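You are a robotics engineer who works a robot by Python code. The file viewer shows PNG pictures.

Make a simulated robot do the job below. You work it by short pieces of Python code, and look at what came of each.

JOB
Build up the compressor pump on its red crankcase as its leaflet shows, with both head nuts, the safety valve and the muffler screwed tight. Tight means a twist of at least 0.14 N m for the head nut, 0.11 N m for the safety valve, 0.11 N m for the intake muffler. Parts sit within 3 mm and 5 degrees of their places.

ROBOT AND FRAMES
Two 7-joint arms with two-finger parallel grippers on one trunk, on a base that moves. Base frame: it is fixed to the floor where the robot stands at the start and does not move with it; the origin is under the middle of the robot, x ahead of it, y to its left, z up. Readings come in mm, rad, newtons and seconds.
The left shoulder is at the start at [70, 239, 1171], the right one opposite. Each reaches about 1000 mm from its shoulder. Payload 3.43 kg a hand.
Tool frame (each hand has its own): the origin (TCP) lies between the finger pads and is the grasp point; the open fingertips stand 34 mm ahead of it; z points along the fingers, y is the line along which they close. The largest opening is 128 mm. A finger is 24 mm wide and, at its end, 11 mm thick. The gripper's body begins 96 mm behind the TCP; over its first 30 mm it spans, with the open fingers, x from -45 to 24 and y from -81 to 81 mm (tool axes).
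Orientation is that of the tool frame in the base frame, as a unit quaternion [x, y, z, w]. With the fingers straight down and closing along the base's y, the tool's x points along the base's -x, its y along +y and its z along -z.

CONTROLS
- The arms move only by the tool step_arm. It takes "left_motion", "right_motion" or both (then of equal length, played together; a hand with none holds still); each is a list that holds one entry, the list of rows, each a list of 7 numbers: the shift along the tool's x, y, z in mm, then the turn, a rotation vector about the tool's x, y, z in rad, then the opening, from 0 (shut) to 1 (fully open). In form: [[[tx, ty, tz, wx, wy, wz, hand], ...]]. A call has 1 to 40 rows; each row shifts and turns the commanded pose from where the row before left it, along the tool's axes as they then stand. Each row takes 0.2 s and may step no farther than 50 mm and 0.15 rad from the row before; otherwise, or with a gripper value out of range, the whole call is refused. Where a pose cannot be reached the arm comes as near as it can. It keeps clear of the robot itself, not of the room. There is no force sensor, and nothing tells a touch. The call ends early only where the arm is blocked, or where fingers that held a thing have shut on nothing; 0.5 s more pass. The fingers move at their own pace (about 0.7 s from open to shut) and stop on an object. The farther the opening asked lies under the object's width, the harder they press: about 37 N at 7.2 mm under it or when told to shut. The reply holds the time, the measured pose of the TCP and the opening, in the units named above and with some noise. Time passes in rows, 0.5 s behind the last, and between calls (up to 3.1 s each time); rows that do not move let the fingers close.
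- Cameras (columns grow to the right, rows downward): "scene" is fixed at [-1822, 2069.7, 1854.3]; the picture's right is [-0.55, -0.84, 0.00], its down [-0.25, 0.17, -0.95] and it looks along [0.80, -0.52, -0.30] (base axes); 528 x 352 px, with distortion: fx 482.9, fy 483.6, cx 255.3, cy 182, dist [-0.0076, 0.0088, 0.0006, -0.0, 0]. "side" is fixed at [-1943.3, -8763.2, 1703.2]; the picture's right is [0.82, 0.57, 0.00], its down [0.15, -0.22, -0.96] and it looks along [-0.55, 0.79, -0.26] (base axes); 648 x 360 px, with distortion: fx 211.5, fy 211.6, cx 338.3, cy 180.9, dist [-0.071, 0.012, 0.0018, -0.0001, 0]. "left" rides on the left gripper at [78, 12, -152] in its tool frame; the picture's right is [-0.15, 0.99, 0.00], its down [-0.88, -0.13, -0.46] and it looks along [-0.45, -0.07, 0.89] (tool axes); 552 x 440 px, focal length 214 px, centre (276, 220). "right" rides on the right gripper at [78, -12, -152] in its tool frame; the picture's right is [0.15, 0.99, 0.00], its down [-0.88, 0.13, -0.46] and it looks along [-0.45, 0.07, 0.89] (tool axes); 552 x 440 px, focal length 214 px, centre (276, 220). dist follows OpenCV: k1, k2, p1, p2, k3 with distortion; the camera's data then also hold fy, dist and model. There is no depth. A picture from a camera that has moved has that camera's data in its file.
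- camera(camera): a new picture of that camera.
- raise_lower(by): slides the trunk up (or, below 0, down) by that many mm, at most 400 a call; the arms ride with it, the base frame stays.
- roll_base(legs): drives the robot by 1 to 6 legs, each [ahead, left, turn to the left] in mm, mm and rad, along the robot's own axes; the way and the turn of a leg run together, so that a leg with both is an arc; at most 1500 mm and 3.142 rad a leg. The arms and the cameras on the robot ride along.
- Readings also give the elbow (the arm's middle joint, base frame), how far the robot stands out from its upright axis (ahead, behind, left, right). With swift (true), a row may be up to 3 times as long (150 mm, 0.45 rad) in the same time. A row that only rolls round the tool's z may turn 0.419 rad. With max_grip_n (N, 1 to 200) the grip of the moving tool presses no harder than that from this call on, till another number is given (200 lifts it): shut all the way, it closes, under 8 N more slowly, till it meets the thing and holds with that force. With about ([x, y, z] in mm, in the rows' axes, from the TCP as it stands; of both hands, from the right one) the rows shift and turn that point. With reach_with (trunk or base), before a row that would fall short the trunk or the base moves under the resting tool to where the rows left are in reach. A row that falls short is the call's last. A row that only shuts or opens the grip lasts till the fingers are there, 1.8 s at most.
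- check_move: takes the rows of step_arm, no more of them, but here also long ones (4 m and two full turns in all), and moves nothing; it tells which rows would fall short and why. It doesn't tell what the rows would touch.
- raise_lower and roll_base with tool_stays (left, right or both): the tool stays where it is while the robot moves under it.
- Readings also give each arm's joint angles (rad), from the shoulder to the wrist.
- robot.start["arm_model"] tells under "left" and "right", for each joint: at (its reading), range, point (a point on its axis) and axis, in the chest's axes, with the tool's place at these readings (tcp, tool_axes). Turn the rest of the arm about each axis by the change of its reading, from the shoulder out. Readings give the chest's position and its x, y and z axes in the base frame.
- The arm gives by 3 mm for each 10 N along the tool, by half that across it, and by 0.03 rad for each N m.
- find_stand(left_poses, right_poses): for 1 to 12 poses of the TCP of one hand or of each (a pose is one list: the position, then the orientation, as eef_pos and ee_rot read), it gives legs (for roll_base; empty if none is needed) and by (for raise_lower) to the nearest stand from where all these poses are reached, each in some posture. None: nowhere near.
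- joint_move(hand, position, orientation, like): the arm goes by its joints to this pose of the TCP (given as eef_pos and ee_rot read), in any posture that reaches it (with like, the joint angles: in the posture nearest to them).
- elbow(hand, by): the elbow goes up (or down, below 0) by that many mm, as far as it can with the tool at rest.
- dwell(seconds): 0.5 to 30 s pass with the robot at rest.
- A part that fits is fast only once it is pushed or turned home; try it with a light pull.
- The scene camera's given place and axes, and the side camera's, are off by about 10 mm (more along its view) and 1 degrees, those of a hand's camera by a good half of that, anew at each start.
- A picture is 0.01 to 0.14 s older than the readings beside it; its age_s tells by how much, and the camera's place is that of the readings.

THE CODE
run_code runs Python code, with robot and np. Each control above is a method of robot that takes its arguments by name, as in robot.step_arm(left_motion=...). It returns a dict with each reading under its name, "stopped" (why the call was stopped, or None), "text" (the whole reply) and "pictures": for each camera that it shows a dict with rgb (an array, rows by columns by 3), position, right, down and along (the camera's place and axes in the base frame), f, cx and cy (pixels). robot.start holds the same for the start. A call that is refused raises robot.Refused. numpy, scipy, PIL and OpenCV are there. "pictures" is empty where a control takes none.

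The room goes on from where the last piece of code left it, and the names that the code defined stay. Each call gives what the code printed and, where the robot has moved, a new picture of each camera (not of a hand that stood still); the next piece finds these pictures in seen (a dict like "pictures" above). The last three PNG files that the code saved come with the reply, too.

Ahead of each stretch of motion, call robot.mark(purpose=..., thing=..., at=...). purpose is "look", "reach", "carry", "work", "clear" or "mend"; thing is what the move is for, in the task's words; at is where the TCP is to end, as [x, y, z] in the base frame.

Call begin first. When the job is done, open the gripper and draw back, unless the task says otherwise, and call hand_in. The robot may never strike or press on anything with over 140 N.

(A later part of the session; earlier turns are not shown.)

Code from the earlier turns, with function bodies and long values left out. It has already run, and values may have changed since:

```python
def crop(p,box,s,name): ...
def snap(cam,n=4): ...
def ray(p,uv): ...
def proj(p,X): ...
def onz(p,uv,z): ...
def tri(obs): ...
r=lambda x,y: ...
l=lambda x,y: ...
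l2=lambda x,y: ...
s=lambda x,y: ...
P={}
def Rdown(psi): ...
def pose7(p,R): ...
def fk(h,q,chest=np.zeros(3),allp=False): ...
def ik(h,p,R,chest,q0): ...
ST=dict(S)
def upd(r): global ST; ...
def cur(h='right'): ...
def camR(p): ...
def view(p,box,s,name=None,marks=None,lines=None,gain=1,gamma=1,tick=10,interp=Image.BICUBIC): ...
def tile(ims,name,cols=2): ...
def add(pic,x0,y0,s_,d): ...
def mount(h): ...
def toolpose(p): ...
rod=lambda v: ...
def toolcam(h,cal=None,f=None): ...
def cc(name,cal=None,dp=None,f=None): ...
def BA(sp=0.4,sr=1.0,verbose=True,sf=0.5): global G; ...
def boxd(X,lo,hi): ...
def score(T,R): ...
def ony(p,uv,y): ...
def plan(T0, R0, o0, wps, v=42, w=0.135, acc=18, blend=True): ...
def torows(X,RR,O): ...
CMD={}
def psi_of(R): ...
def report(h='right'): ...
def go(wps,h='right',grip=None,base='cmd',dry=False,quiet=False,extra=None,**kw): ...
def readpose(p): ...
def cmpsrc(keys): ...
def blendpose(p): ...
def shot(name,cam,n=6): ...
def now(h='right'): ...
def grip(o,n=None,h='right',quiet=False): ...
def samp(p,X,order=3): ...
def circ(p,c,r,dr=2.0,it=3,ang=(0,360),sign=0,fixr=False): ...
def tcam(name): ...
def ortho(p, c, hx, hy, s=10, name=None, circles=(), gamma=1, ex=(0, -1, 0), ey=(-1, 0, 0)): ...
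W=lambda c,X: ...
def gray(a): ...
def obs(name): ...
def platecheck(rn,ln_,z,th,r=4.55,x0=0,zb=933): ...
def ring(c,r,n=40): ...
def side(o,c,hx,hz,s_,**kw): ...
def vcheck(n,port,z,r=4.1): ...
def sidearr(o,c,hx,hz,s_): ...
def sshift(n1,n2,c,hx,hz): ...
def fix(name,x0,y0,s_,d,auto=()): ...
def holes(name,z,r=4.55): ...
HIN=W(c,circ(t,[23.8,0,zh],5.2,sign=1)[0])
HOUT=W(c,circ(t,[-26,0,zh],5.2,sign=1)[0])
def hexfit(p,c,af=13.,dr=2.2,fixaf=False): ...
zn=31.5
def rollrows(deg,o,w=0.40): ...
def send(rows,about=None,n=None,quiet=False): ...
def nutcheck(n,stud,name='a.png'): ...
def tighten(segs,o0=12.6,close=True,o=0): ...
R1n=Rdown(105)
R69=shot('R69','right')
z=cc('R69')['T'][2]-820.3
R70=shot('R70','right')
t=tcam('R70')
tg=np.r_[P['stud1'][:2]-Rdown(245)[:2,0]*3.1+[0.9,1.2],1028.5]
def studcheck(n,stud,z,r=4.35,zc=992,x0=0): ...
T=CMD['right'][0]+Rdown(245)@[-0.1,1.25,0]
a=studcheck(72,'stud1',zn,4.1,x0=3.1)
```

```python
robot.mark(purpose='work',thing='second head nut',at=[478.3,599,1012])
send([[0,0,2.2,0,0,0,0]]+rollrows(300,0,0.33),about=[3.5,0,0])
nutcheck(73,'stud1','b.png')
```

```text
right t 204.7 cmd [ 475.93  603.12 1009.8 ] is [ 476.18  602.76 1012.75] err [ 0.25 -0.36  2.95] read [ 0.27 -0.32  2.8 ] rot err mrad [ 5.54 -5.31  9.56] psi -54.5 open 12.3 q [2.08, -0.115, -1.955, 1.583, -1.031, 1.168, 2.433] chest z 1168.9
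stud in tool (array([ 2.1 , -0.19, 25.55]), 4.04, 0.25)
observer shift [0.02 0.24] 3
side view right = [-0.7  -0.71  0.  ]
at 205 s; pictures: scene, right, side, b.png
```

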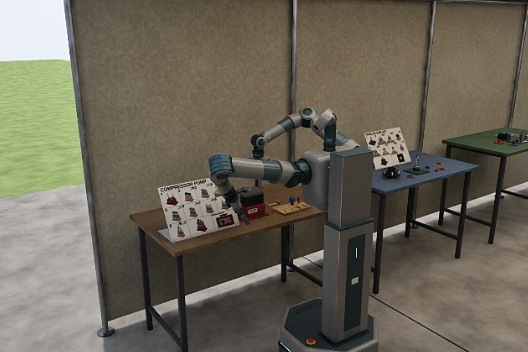

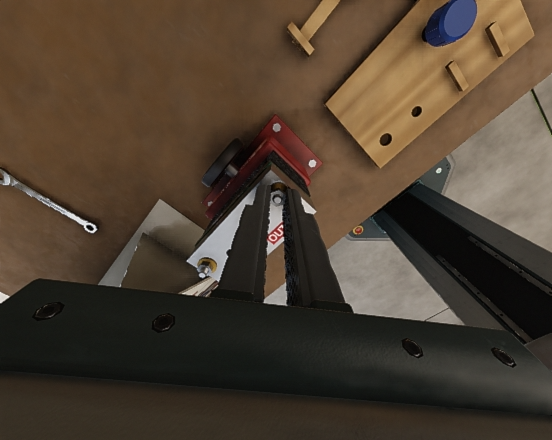

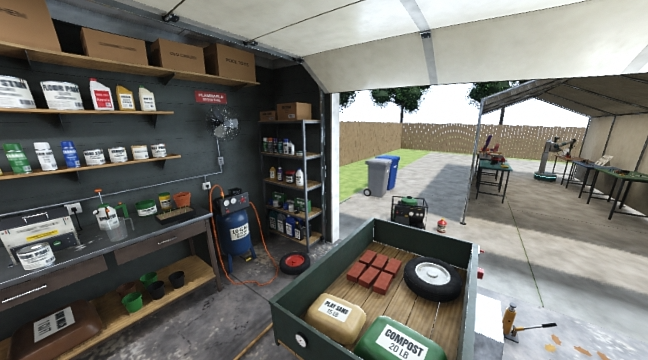

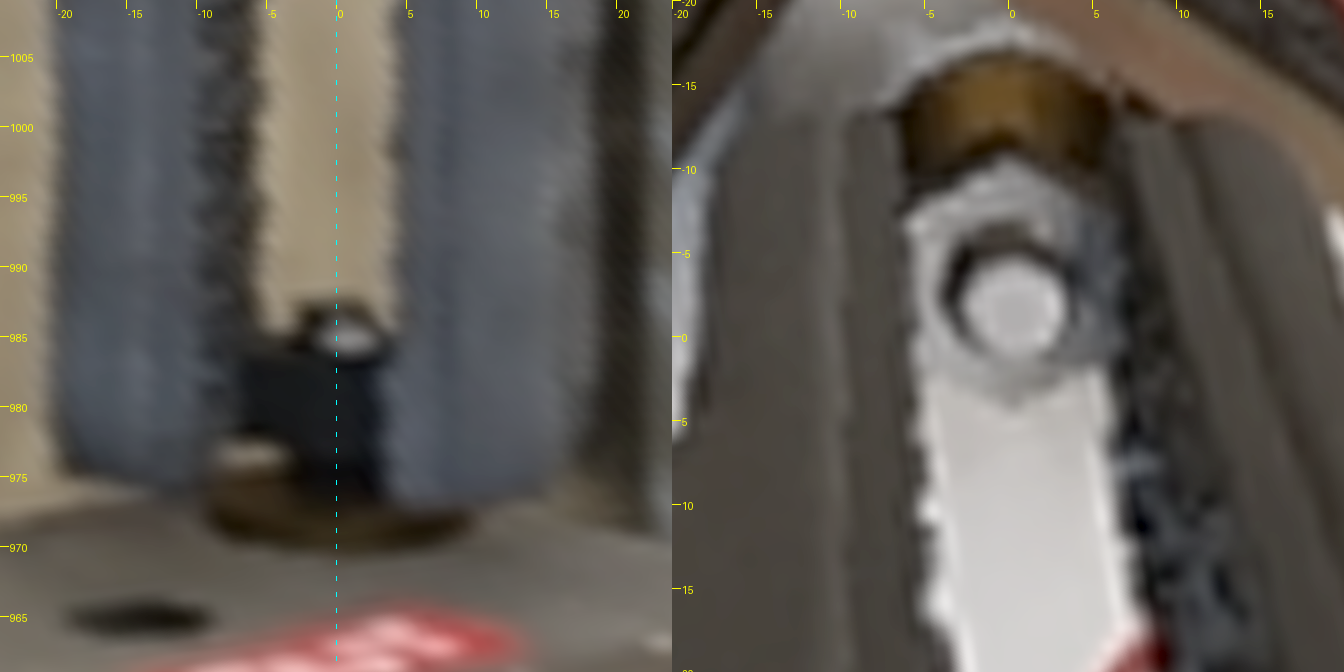

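```python
send([[0,0,-2.0,0,0,0,0.18],[3.8,0,0,0,0,0,0.18]]+rollrows(-300,0.18))
nutcheck(74,'stud1','c.png')
print(hexfit(tcam('R74'),[0,0,cc('R74')['T'][2]-984.2]))
for i in range(3):
    r_=send([[0,0,0,0,0,0,0]]+rollrows(300,0))
    nutcheck(75+i,'stud1','b.png' if i==0 else 'a.png')
    if r_['stopped'] or not 11.8<ST['right_opening']<12.6 or i==2: break
    r_=send([[0,0,0,0,0,0,0.18]]+rollrows(-300,0.18))
    if r_['stopped']: break
```

```text
right t 208.5 cmd [ 478.11  600.01 1011.8 ] is [ 478.55  598.72 1012.65] err [ 0.43 -1.3   0.85] read [ 0.29 -1.61  0.4 ] rot err mrad [0.58 0.87 3.03] psi -114.8 open 23.2 q [1.709, -0.047, -1.518, 1.58, -1.435, 1.613, -2.651] chest z 1170.4
stud in tool (array([-0.81,  0.65, 25.45]), 2.81, 0.06)
observer shift [-0.09  0.22] 3
side view right = [-0.7  -0.71  0.  ]
(array([-0.84,  0.71, 28.45]), np.float64(30.8), np.float64(13.17), 0.15)
right t 212.4 cmd [ 478.11  600.01 1011.8 ] is [ 477.71  598.43 1011.86] err [-0.41 -1.58  0.06] read [-0.51 -1.81  0.  ] rot err mrad [ 4.85 -2.53  4.42] psi -54.7 open 12.0 q [2.063, -0.101, -1.943, 1.587, -1.051, 1.182, 2.438] chest z 1169.7
stud in tool (array([-1.44,  0.04, 24.66]), 2.94, 0.11)
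observer shift [-0.03  0.17] 3
side view right = [-0.7  -0.71  0.  ]
right t 216.3 cmd [ 478.11  600.01 1011.8 ] is [ 478.35  597.21 1012.67] err [ 0.23 -2.8   0.87] read [ 0.09 -3.31  1.2 ] rot err mrad [-4.16 -1.05  5.11] psi -114.7 open 23.0 q [1.709, -0.049, -1.517, 1.581, -1.435, 1.618, -2.651] chest z 1170.0
right t 220.2 cmd [ 478.11  600.01 1011.8 ] is [ 478.69  598.01 1012.11] err [ 0.58 -2.    0.31] read [ 0.39 -2.21  0.3 ] rot err mrad [6.25 0.39 5.38] psi -54.7 open 12.0 q [2.059, -0.098, -1.939, 1.587, -1.054, 1.185, 2.44] chest z 1169.9
stud in tool (array([-2.09,  0.04, 24.91]), 2.83, 0.1)
observer shift [-0.06  0.09] 3
side view right = [-0.7  -0.71  0.  ]
right t 224.1 cmd [ 478.11  600.01 1011.8 ] is [ 477.03  598.73 1012.43] err [-1.08 -1.28  0.63] read [-1.11 -1.41  0.5 ] rot err mrad [-0.04 -4.    5.29] psi -114.7 open 22.9 q [1.7, -0.045, -1.508, 1.588, -1.449, 1.623, -2.646] chest z 1170.1
right t 228.1 cmd [ 478.11  600.01 1011.8 ] is [ 478.37  598.33 1011.08] err [ 0.26 -1.68 -0.72] read [ 0.29 -2.01 -0.6 ] rot err mrad [ 3.81 -5.84  0.93] psi -54.9 open 12.0 q [2.051, -0.094, -1.923, 1.592, -1.075, 1.199, 2.457] chest z 1169.0
stud in tool (array([-1.54,  0.06, 23.88]), 2.93, 0.11)
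observer shift [0.02 0.06] 3
side view right = [-0.7  -0.71  0.  ]
at 228 s; pictures: scene, right, side, c.png, b.png, a.png
```

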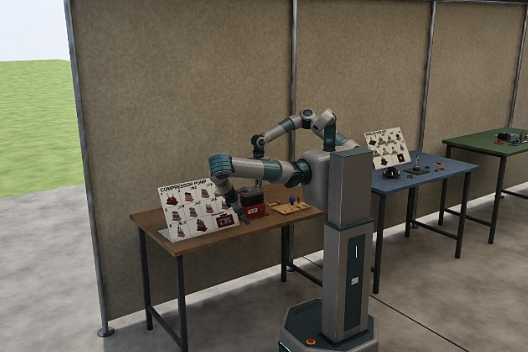

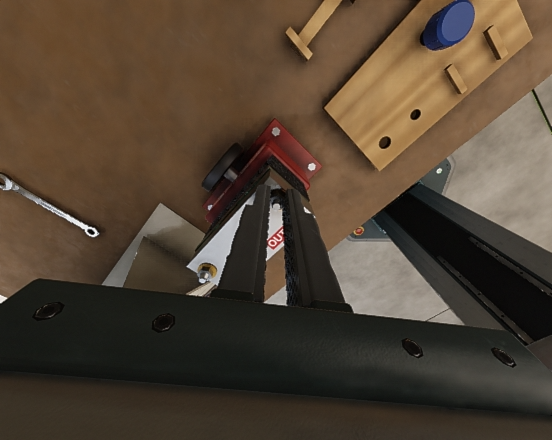

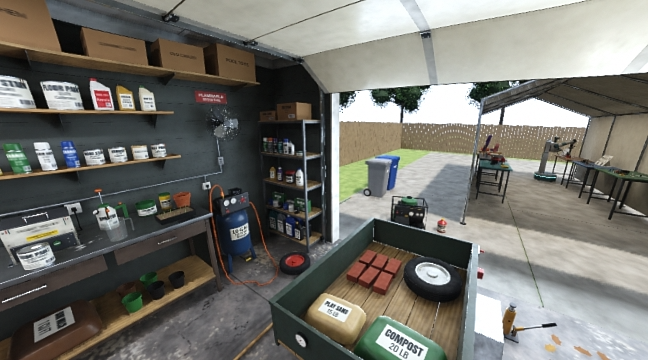

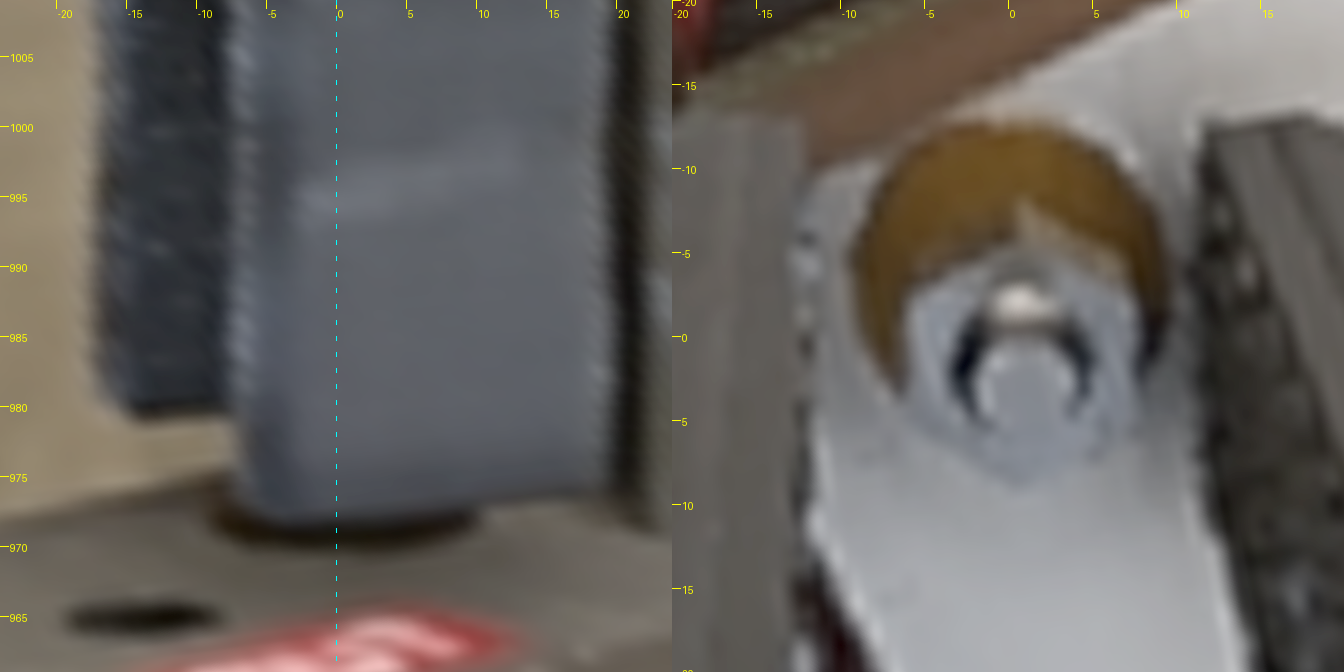

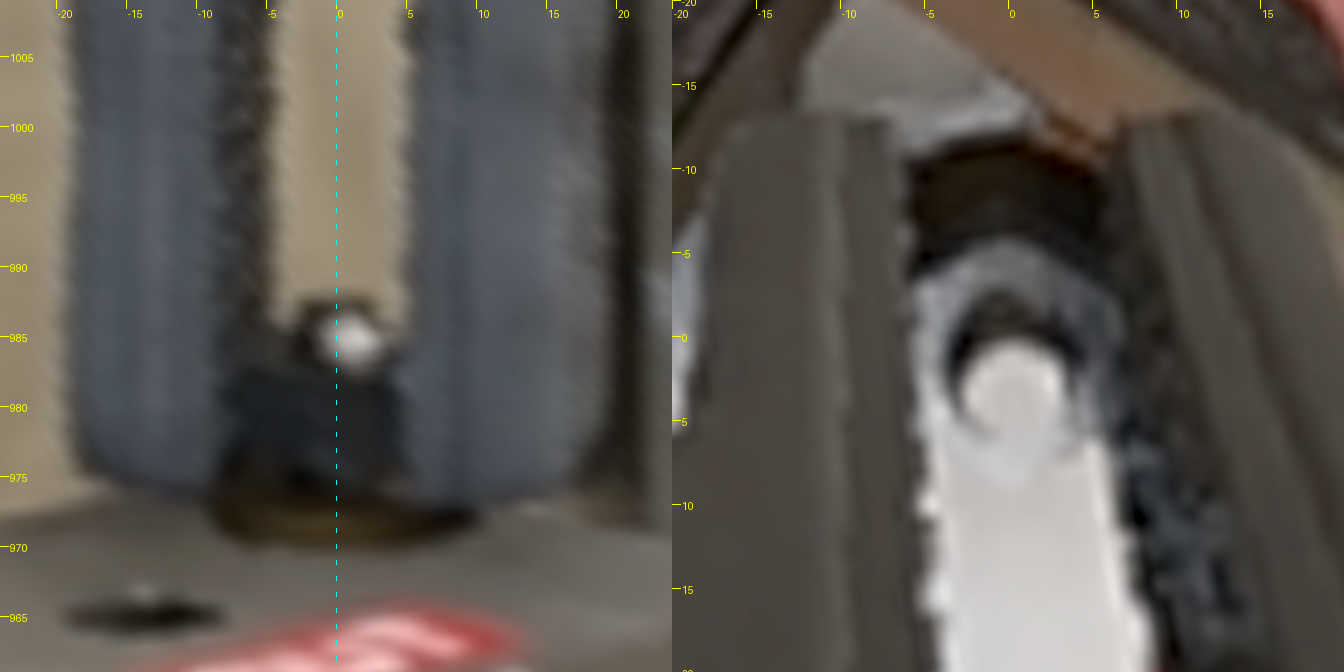

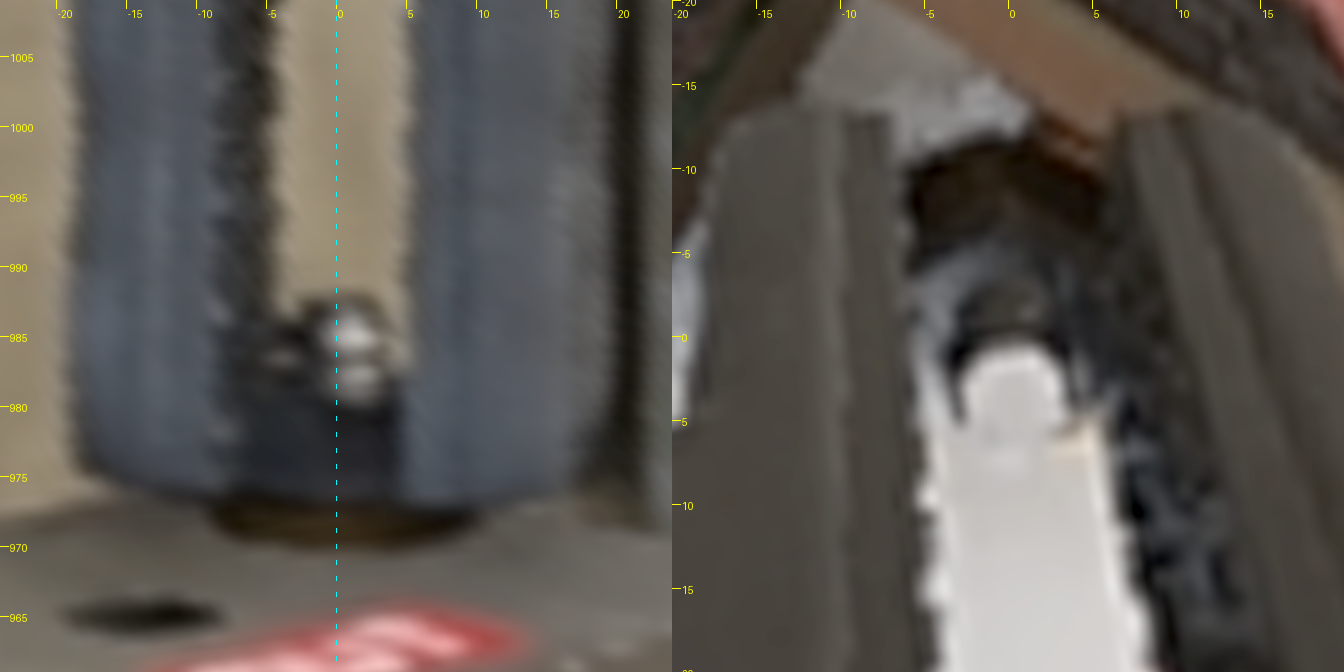

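```python
send([[0,0,0,0,0,0,0.18]]+rollrows(-300,0.18))
tighten((250,35,25),o0=12.9)
nutcheck(78,'stud1')
ims=[]
for k in('R53','R55','R10','R47','R49','R42'):
    c=cc(k);uv=proj(c,[451,313.5,838]);ims.append(view(c,(max(0,uv[0]-45),uv[1]-35,max(0,uv[0]-45)+90,uv[1]+35),5.6,gamma=0.7))
tile(ims,'b.png',3)
```

```text
right t 232.0 cmd [ 478.11  600.01 1011.8 ] is [ 479.78  598.   1012.4 ] err [ 1.67 -2.01  0.6 ] read [ 1.89 -2.21  0.5 ] rot err mrad [-0.12  3.27  3.16] psi -114.8 open 23.4 q [1.693, -0.047, -1.501, 1.58, -1.447, 1.632, -2.651] chest z 1170.8
right t 236.3 cmd [ 478.11  600.01 1011.8 ] is [ 478.76  598.9  1011.94] err [ 0.65 -1.11  0.14] read [ 0.59 -1.01 -0.1 ] rot err mrad [ 2.91 -0.38  2.39] psi -4.9 open 12.0 q [1.946, -0.066, -1.805, 1.585, -1.19, 1.318, 1.637] chest z 1171.0
right t 237.6 cmd [ 478.11  600.01 1011.8 ] is [ 478.95  598.66 1011.68] err [ 0.84 -1.35 -0.12] read [ 0.79 -1.51 -0.2 ] rot err mrad [ 0.94  3.48 10.24] psi -39.4 open 13.2 q [2.0, -0.082, -1.871, 1.58, -1.122, 1.257, 2.206] chest z 1171.0
resists after 285
stud in tool (array([-1.94,  0.07, 24.48]), 2.93, 0.11)
observer shift [-0.05  0.2 ] 3
side view right = [-0.7  -0.71  0.  ]
at 238 s; pictures: scene, right, side, a.png, b.png
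```

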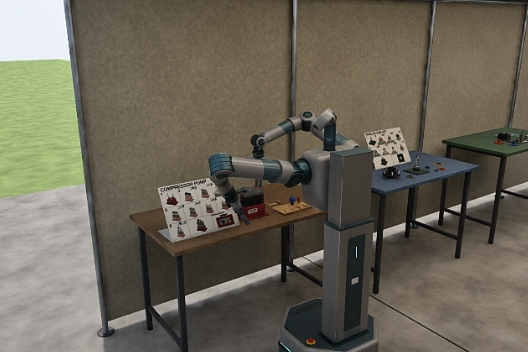

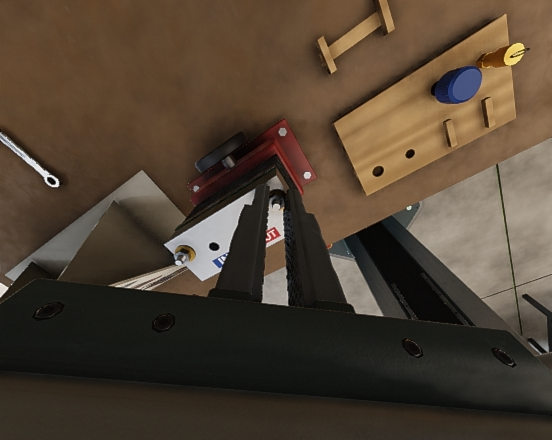

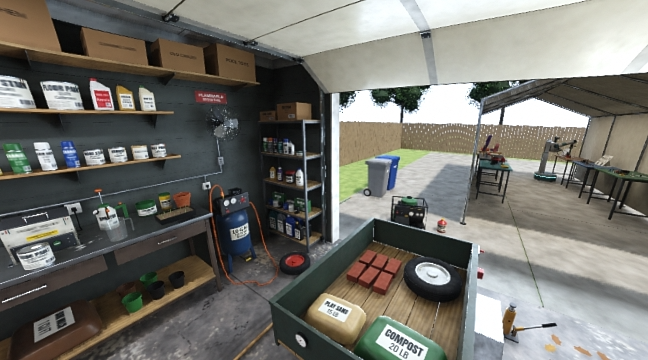

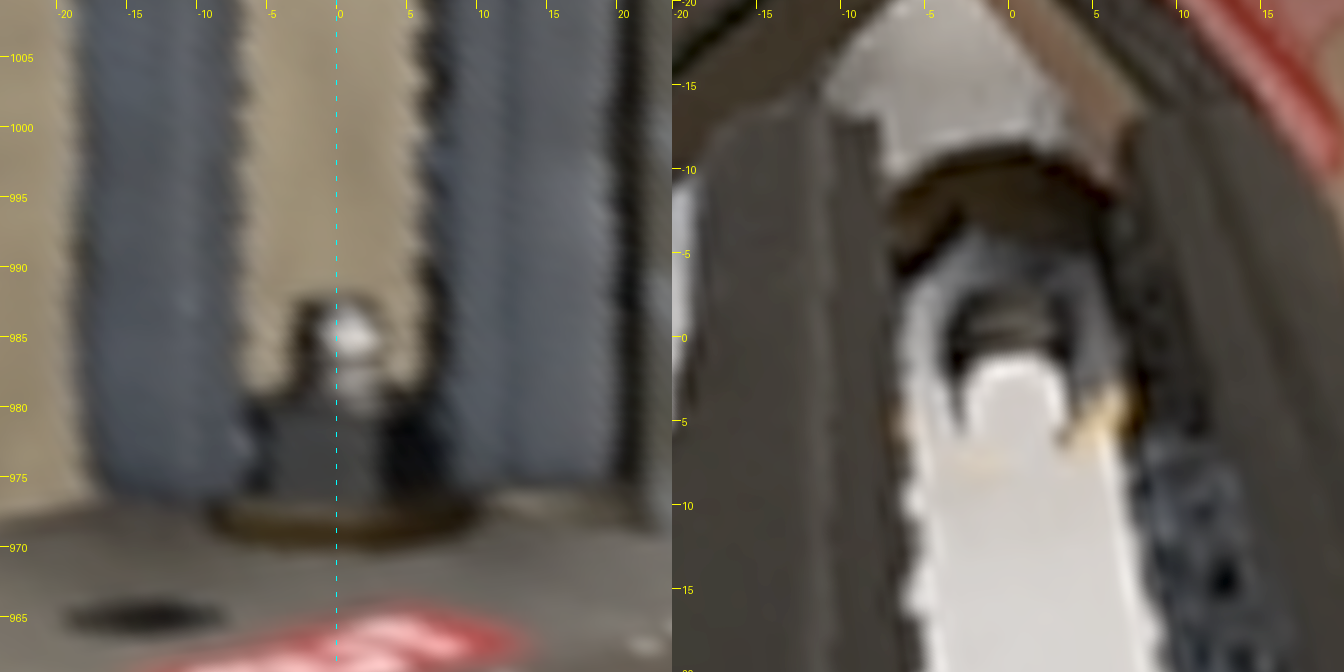

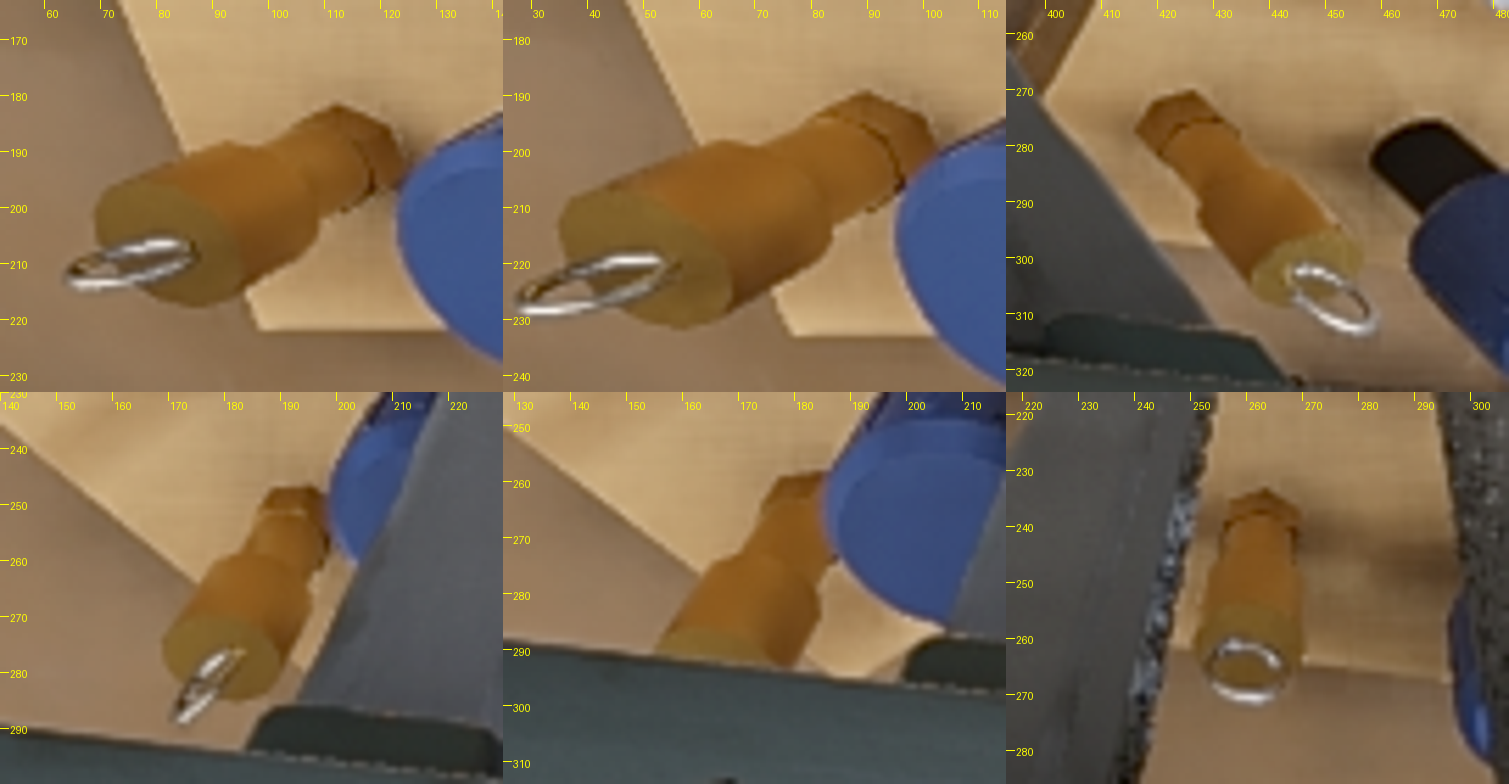

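```python
def sidew(k,c,hx,hz,s_):
    o=cc(k);d=np.array(c)-o['position'];e=np.array([d[1],-d[0],0]);e/=np.linalg.norm(e);return ortho(o,c,hx,hz,s_,ex=e,ey=(0,0,-1),gamma=0.7)
X,e=tri([(cc('R53'),np.array([52+170/5.6,163+245/5.6])),(cc('R55'),np.array([25+(645-503)/5.6,173+258/5.6])),(cc('R10'),np.array([393+(1306-1006)/5.6,254+266/5.6])),(cc('R47'),np.array([140+221/5.6,230+(658-392)/5.6]))]);print(X,e)
for k in('R53','R10','R47','R78'): print(k,circ(cc(k),X,9,dr=1.5))
for zz in(857,859,861):
    print(zz,[circ(cc(k),[449.3,367.6,zz],15,dr=2) for k in('R53','R68','R70')])
SV=X;MF=np.array([449.3,367.6,859.])
ims=[]
for k,b in(('R53',(55,160,200,240)),('R10',(405,255,530,330)),('R70',(300,180,400,260))):
    c=cc(k);ims.append(view(c,b,7,gamma=0.6,lines=[proj(c,ring([*SV[:2],z_],r_)) for z_,r_ in((SV[2],9),(SV[2]-18,9),(814,7))]+[proj(c,ring([*MF[:2],z_],r_)) for z_,r_ in((859,15),(856,17),(835,17),(814,8))]))
tile(ims,'a.png',1)
print(hexfit(cc('R42'),[*SV[:2],820],14))
```

```text
[452.08 312.15 853.25] [array([-0.2,  0.2]), array([-0.2,  0.3]), array([ 0. , -0.2]), array([ 0.1, -0.3])]
R53 (array([451.98, 312.35, 853.25]), 9.82, 0.14)
R10 (array([453.58, 313.33, 853.25]), 9.74, 0.3)
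R47 (array([452.44, 311.81, 853.25]), 9.79, 0.11)
R78 (array([450.67, 312.33, 853.25]), 10.02, 0.12)
857 [(array([449.67, 367.54, 857.  ]), 15.66, 0.68), (array([450.95, 367.43, 857.  ]), 17.31, 0.24), (array([451.43, 368.4 , 857.  ]), 16.71, 0.3)]
859 [(array([450.49, 366.93, 859.  ]), 17.9, 0.08), (array([450.29, 366.82, 859.  ]), 17.98, 0.15), (array([450.47, 366.64, 859.  ]), 18.02, 0.12)]
861 [(array([449.54, 368.16, 861.  ]), 17.64, 0.11), (array([451.5 , 366.37, 861.  ]), 15.57, 0.29), (array([451.54, 366.04, 861.  ]), 15.38, 0.22)]
(array([453.98, 312.06, 820.  ]), np.float64(43.6), np.float64(14.64), 0.36)
at 238 s; pictures: a.png
```

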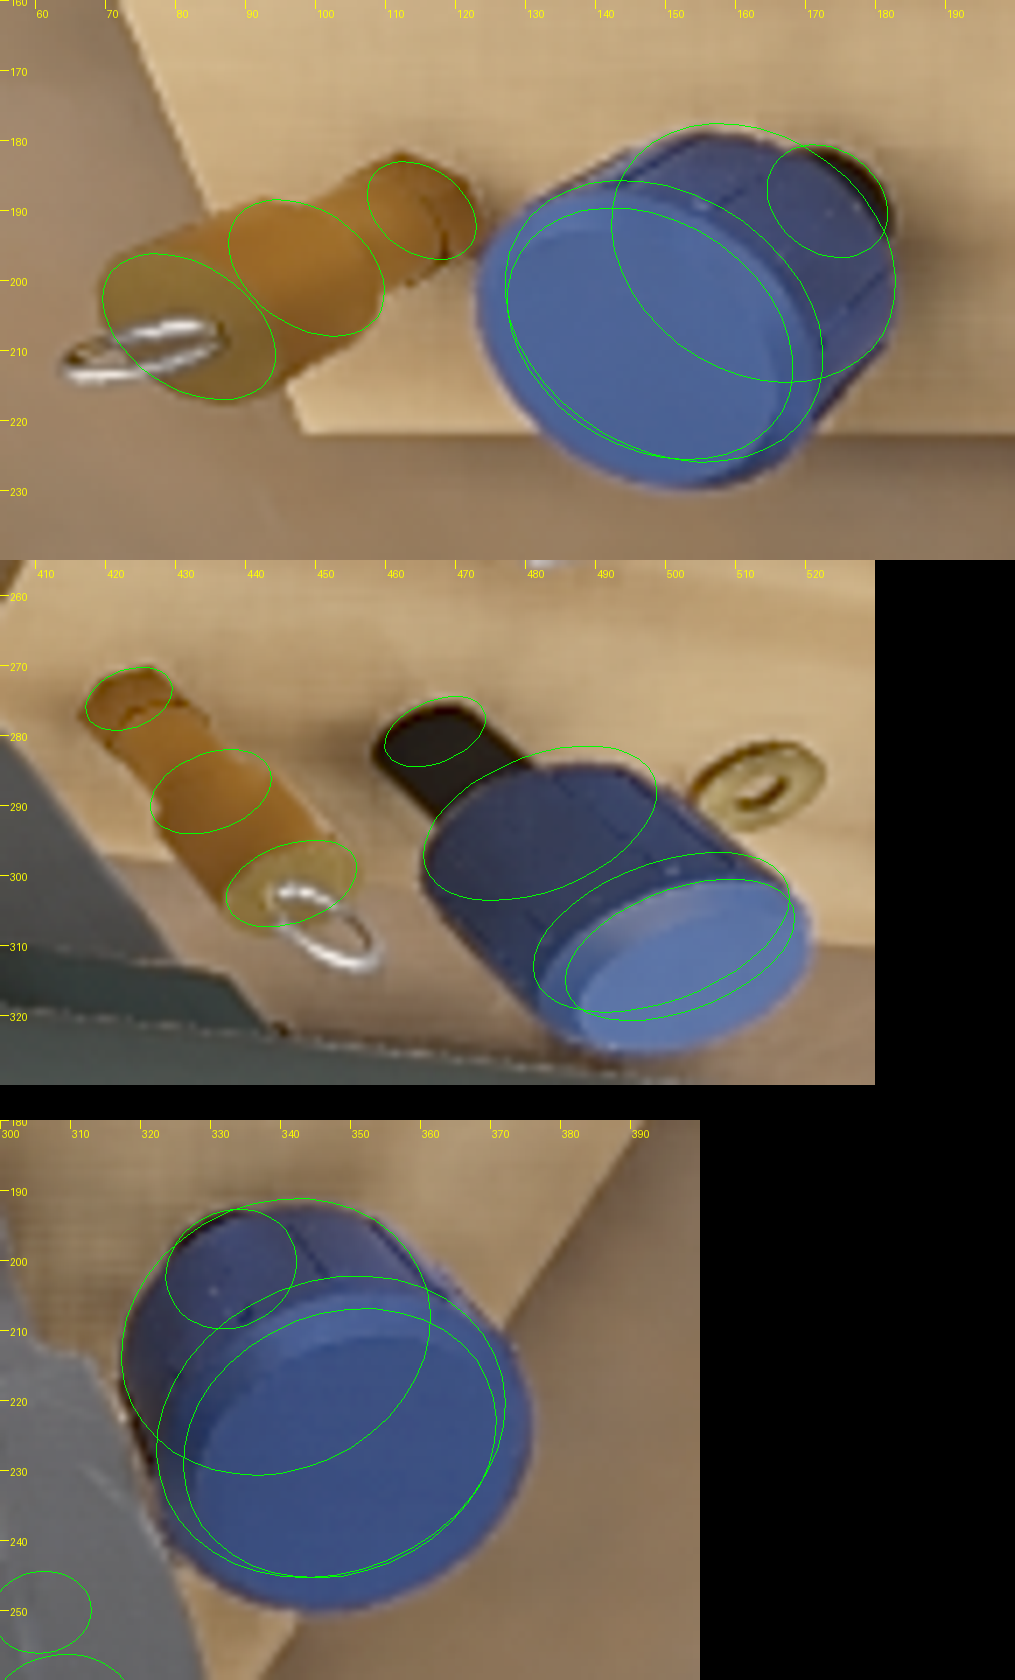

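```python
SV=np.array([452.2,312.1,853.3]);MF=np.array([450.4,366.8,859.])
robot.mark(purpose='clear',thing='second head nut',at=[478,600,1040])
grip(0.18,quiet=True)
T=CMD['right'][0]
go([(np.r_[T[:2],1032],None,None,25),([477,592,1042],Rdown(-35),None)],quiet=True)
robot.mark(purpose='reach',thing='safety valve',at=[452.5,313.5,874])
go([([466,470,1030],Rdown(25),0.22),([454,326,965],Rdown(93),0.27),([452.7,314,925],Rdown(100),0.27)])
R79=shot('R79','right');L79=shot('L79','left')
c=cc('R79');a=circ(c,SV,9.8,dr=2.5);print(a,a[0]-c['T'])
view(c,(215,110,365,260),5,'a.png',gamma=0.8,lines=[proj(c,ring(a[0],a[1]))])
side(obs('L79'),[468,652,975],80,30,8,gamma=0.7).save('b.png')
```

```text
right t 244.0 cmd [452.7 314.  925. ] is [452.26 311.23 926.71] err [-0.44 -2.77  1.71] read [-0.8 -3.1  1.6] rot err mrad [ 3.51 -2.04 -0.02] psi 100.0 open 32.5 q [1.747, 0.623, -1.812, 2.173, -1.534, 1.375, -0.225] chest z 1170.6
(array([452.05, 311.53, 853.3 ]), 9.76, 0.09) [ -0.21   0.3  -73.41]
observer shift [0.07 0.31] 3
side view right = [-0.63 -0.78  0.  ]
at 244 s; pictures: scene, right, side, a.png, b.png
```

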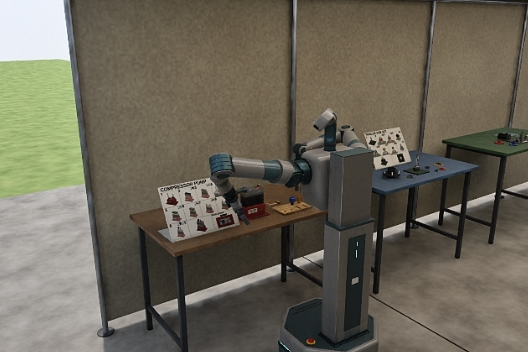

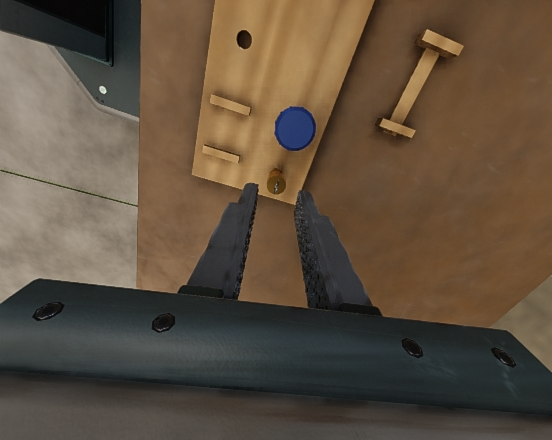

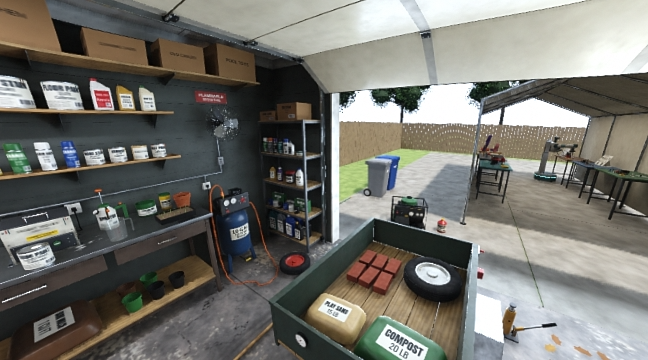

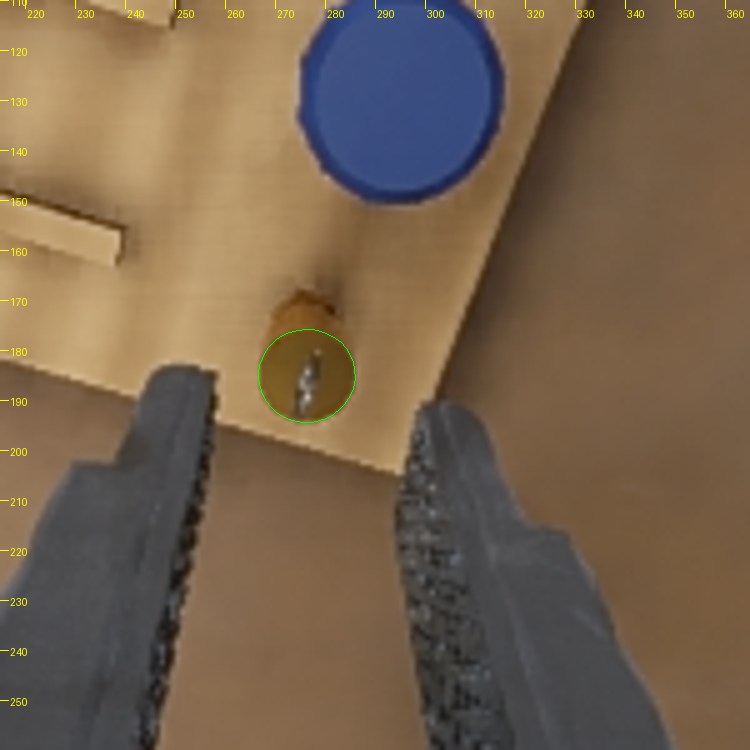

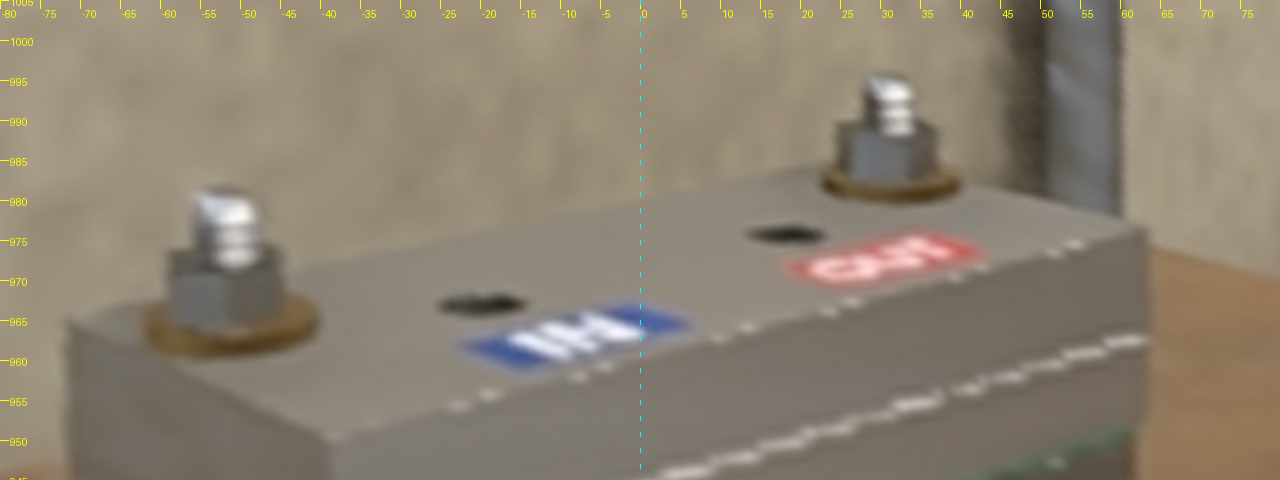

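```python
A=[];B=[]
for k in('R51','R52','R56','R57','R58','R59','R60','R61','R62','R63','R64','R65','R66','R67'):
    a=circ(cc(k),HIN+[-0.5,-1,0],5.25,sign=1,dr=2.5);b=circ(cc(k),HOUT+[-0.5,-1,0],5.25,sign=1,dr=2.5)
    if a[2]<0.2:A.append(a[0])
    if b[2]<0.2:B.append(b[0])
P['pin']=np.mean(A,0);P['pout']=np.mean(B,0);print(P['pin'],np.std(A,0),len(A),P['pout'],np.std(B,0),len(B))
robot.mark(purpose='reach',thing='safety valve',at=[452.5,313.6,873])
go([([452.5,313.6,890],None,0.24,16),([452.5,313.6,873],None,None,8)])
R80=shot('R80','right');t=tcam('R80');zv=cc('R80')['T'][2]-SV[2];a=circ(t,[0,0,zv],9.8,dr=2.5);print(a)
assert a[2]<0.45 and np.abs(a[0][:2]).max()<2.5
grip([0.17,0.05],37)
R81=shot('R81','right');a=circ(tcam('R81'),[0,0,zv],9.8,dr=2.5);print(a)
tile([view(R80,(245,170,310,235),10,gamma=0.7),view(R81,(245,170,310,235),10,gamma=0.7,lines=[proj(tcam('R81'),ring(a[0],a[1]))])],'c.png')
assert 17<ST['right_opening']<22
tg=np.r_[P['pout'][:2]-Rdown(245)[:2,0]*a[0][0]+[0.3,1.8],972+zv+39.4+12+6]
robot.mark(purpose='carry',thing='safety valve',at=[float(tg[0]),float(tg[1]),1037])
T=CMD['right'][0]
go([(T+[0,0,18],None,None,10),(T+[0,0,75],None,None),([454,420,1045],Rdown(165),None),([458,540,1085],Rdown(218),None),(tg+[-1,-6,28],Rdown(243),None),(tg,Rdown(245),None,14)])
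R82=shot('R82','right');L82=shot('L82','left')
def portcheck(n,port,z,r,name='a.png',zc=1000):
    t=tcam('R%d'%n);a=circ(t,[0,0,z],r,dr=2.0);c=cc('R%d'%n);print(a,W(c,a[0]),P[port],'port in tool',c['R'].T@(P[port]-c['T']))
    tile([side(obs('L%d'%n),np.r_[P[port][:2],zc],28,36,13,gamma=0.8),view(c,(235,135,325,239),9,gamma=0.7,lines=[proj(c,ring(P[k],5.25)) for k in('pin','pout')],marks=[proj(c,P['stud1']),proj(c,P['stud2_top'])])],name)
    return a
a=portcheck(82,'pout',zv,9.8)
```

```text
[466.04 678.06 971.93] [0.38 0.52 0.  ] 14 [467.47 628.22 971.95] [0.41 0.52 0.  ] 14
right t 245.4 cmd [452.5 313.6 873. ] is [453.76 310.82 874.48] err [ 1.26 -2.78  1.48] read [ 1.5 -3.4  1.6] rot err mrad [ 1.12 -1.93 -0.19] psi 100.0 open 32.5 q [1.653, 0.616, -1.854, 2.157, -1.649, 1.335, -0.211] chest z 1170.6
(array([ 0.74, -1.16, 21.18]), 9.81, 0.11)
right t 246.4 cmd [452.5 313.6 873. ] is [452.36 311.11 874.56] err [-0.14 -2.49  1.56] read [-0.5 -2.9  1.6] rot err mrad [-0.36  1.1   1.71] psi 100.1 open 18.3 q [1.651, 0.613, -1.855, 2.154, -1.649, 1.337, -0.211] chest z 1170.6
(array([ 0.28,  0.31, 21.18]), 9.82, 0.19)
right t 252.1 cmd [ 467.89  630.27 1050.58] is [ 467.76  628.81 1051.09] err [-0.13 -1.47  0.52] read [-0.79 -1.77  0.52] rot err mrad [-1.8  -2.87  5.73] psi -114.7 open 18.3 q [1.766, -0.122, -1.473, 1.499, -1.388, 1.655, -2.648] chest z 1170.1
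(array([ 0.35,  0.12, 21.18]), 9.75, 0.15) [ 467.56  628.5  1029.92] [467.47 628.22 971.95] port in tool [ 0.62  0.28 79.14]
observer shift [-0.04  0.21] 3
side view right = [-0.67 -0.74  0.  ]
at 252 s; pictures: scene, right, side, c.png, a.png
```

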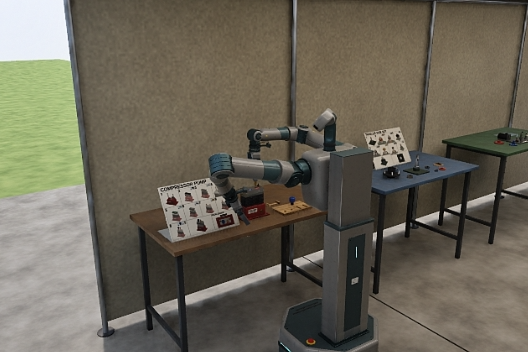

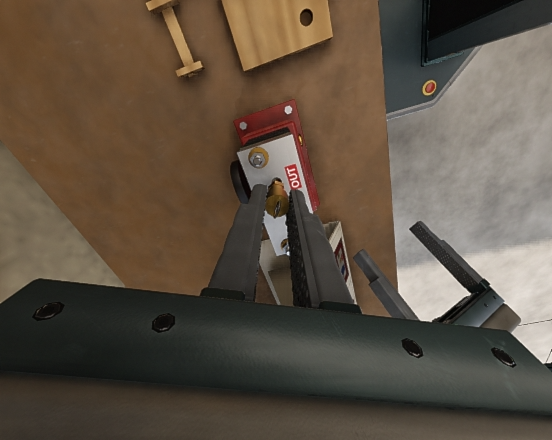

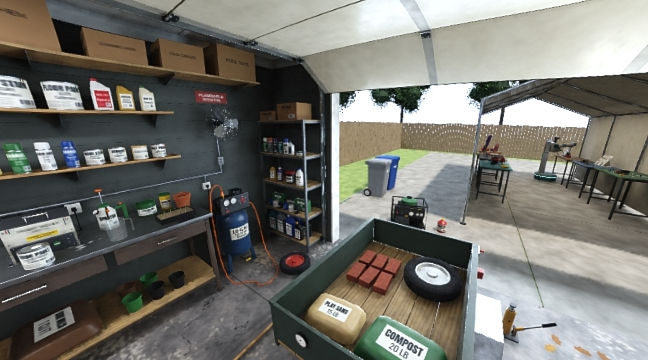

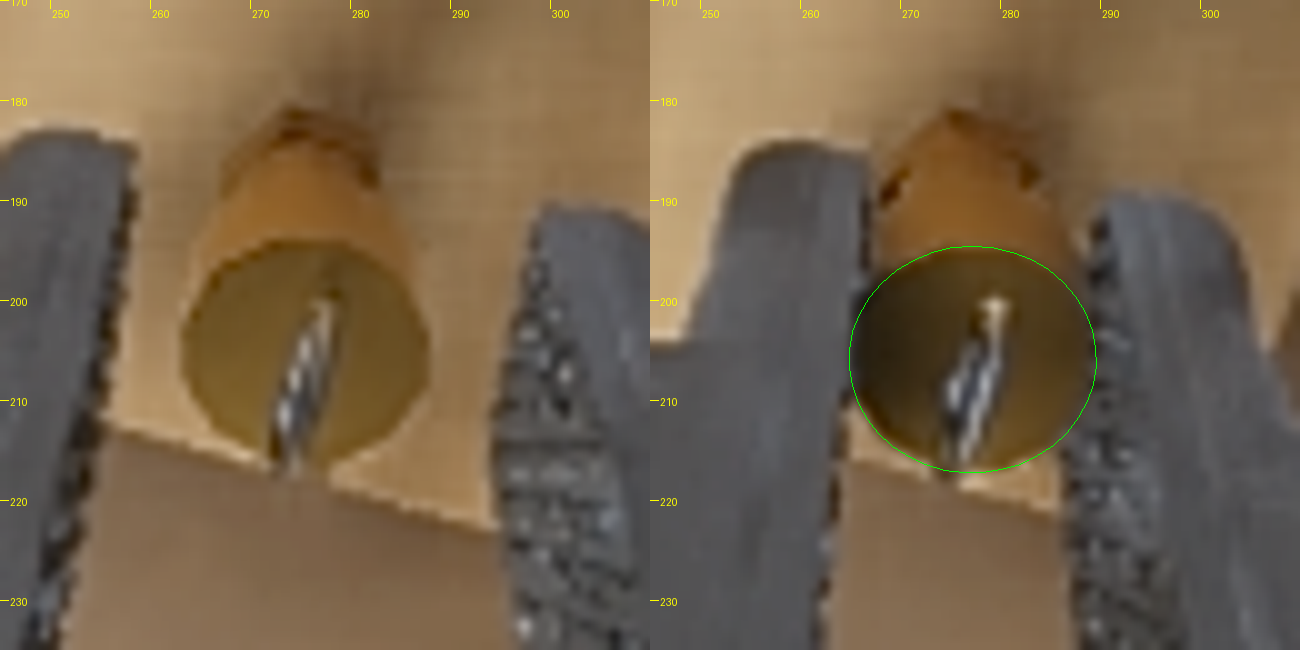

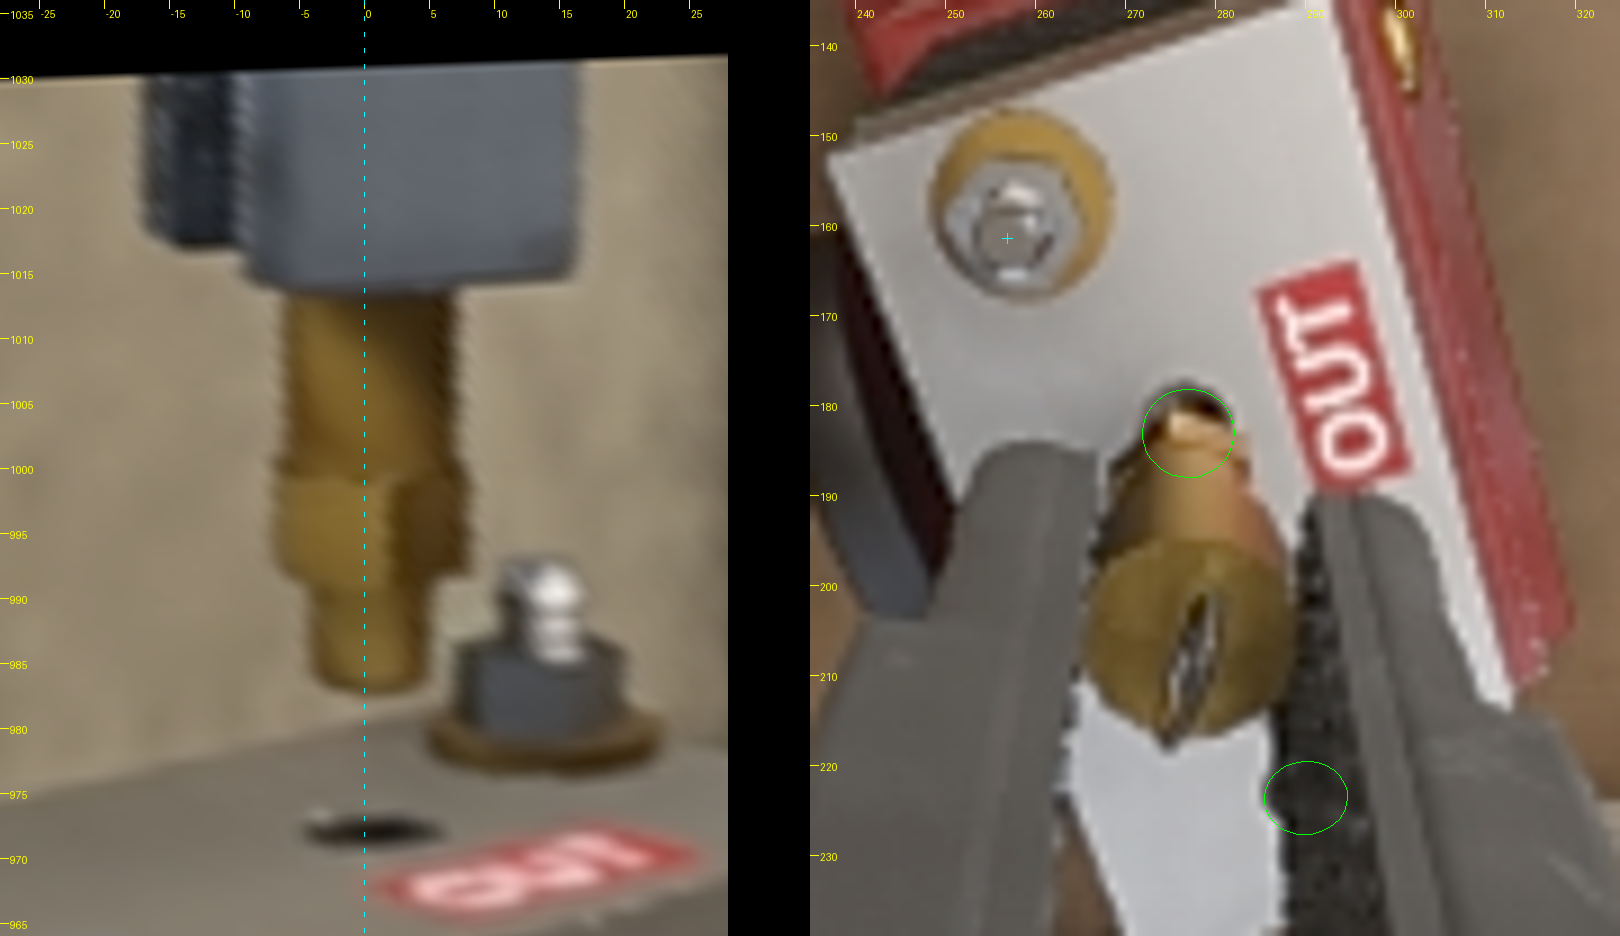

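```python
T=CMD['right'][0]+[-0.1,-0.6,0]
go([(np.r_[T[:2],1041],None,None,5),(np.r_[T[:2],1032.5],None,None,2.5)])
R83=shot('R83','right');L83=shot('L83','left');a=portcheck(83,'pout',zv,9.8)
```

```text
right t 253.6 cmd [ 467.79  629.67 1032.5 ] is [ 468.51  629.06 1035.59] err [ 0.72 -0.62  3.09] read [ 0.71 -0.77  2.8 ] rot err mrad [ 2.81 -2.52  4.88] psi -114.7 open 18.3 q [1.752, -0.115, -1.503, 1.518, -1.398, 1.621, -2.642] chest z 1170.0
(array([ 0.31,  0.05, 21.18]), 9.78, 0.18) [ 468.39  628.86 1014.41] [467.47 628.22 971.95] port in tool [ 1.42  0.67 63.63]
observer shift [-0.04  0.08] 3
side view right = [-0.67 -0.74  0.  ]
at 254 s; pictures: scene, right, side, a.png
```

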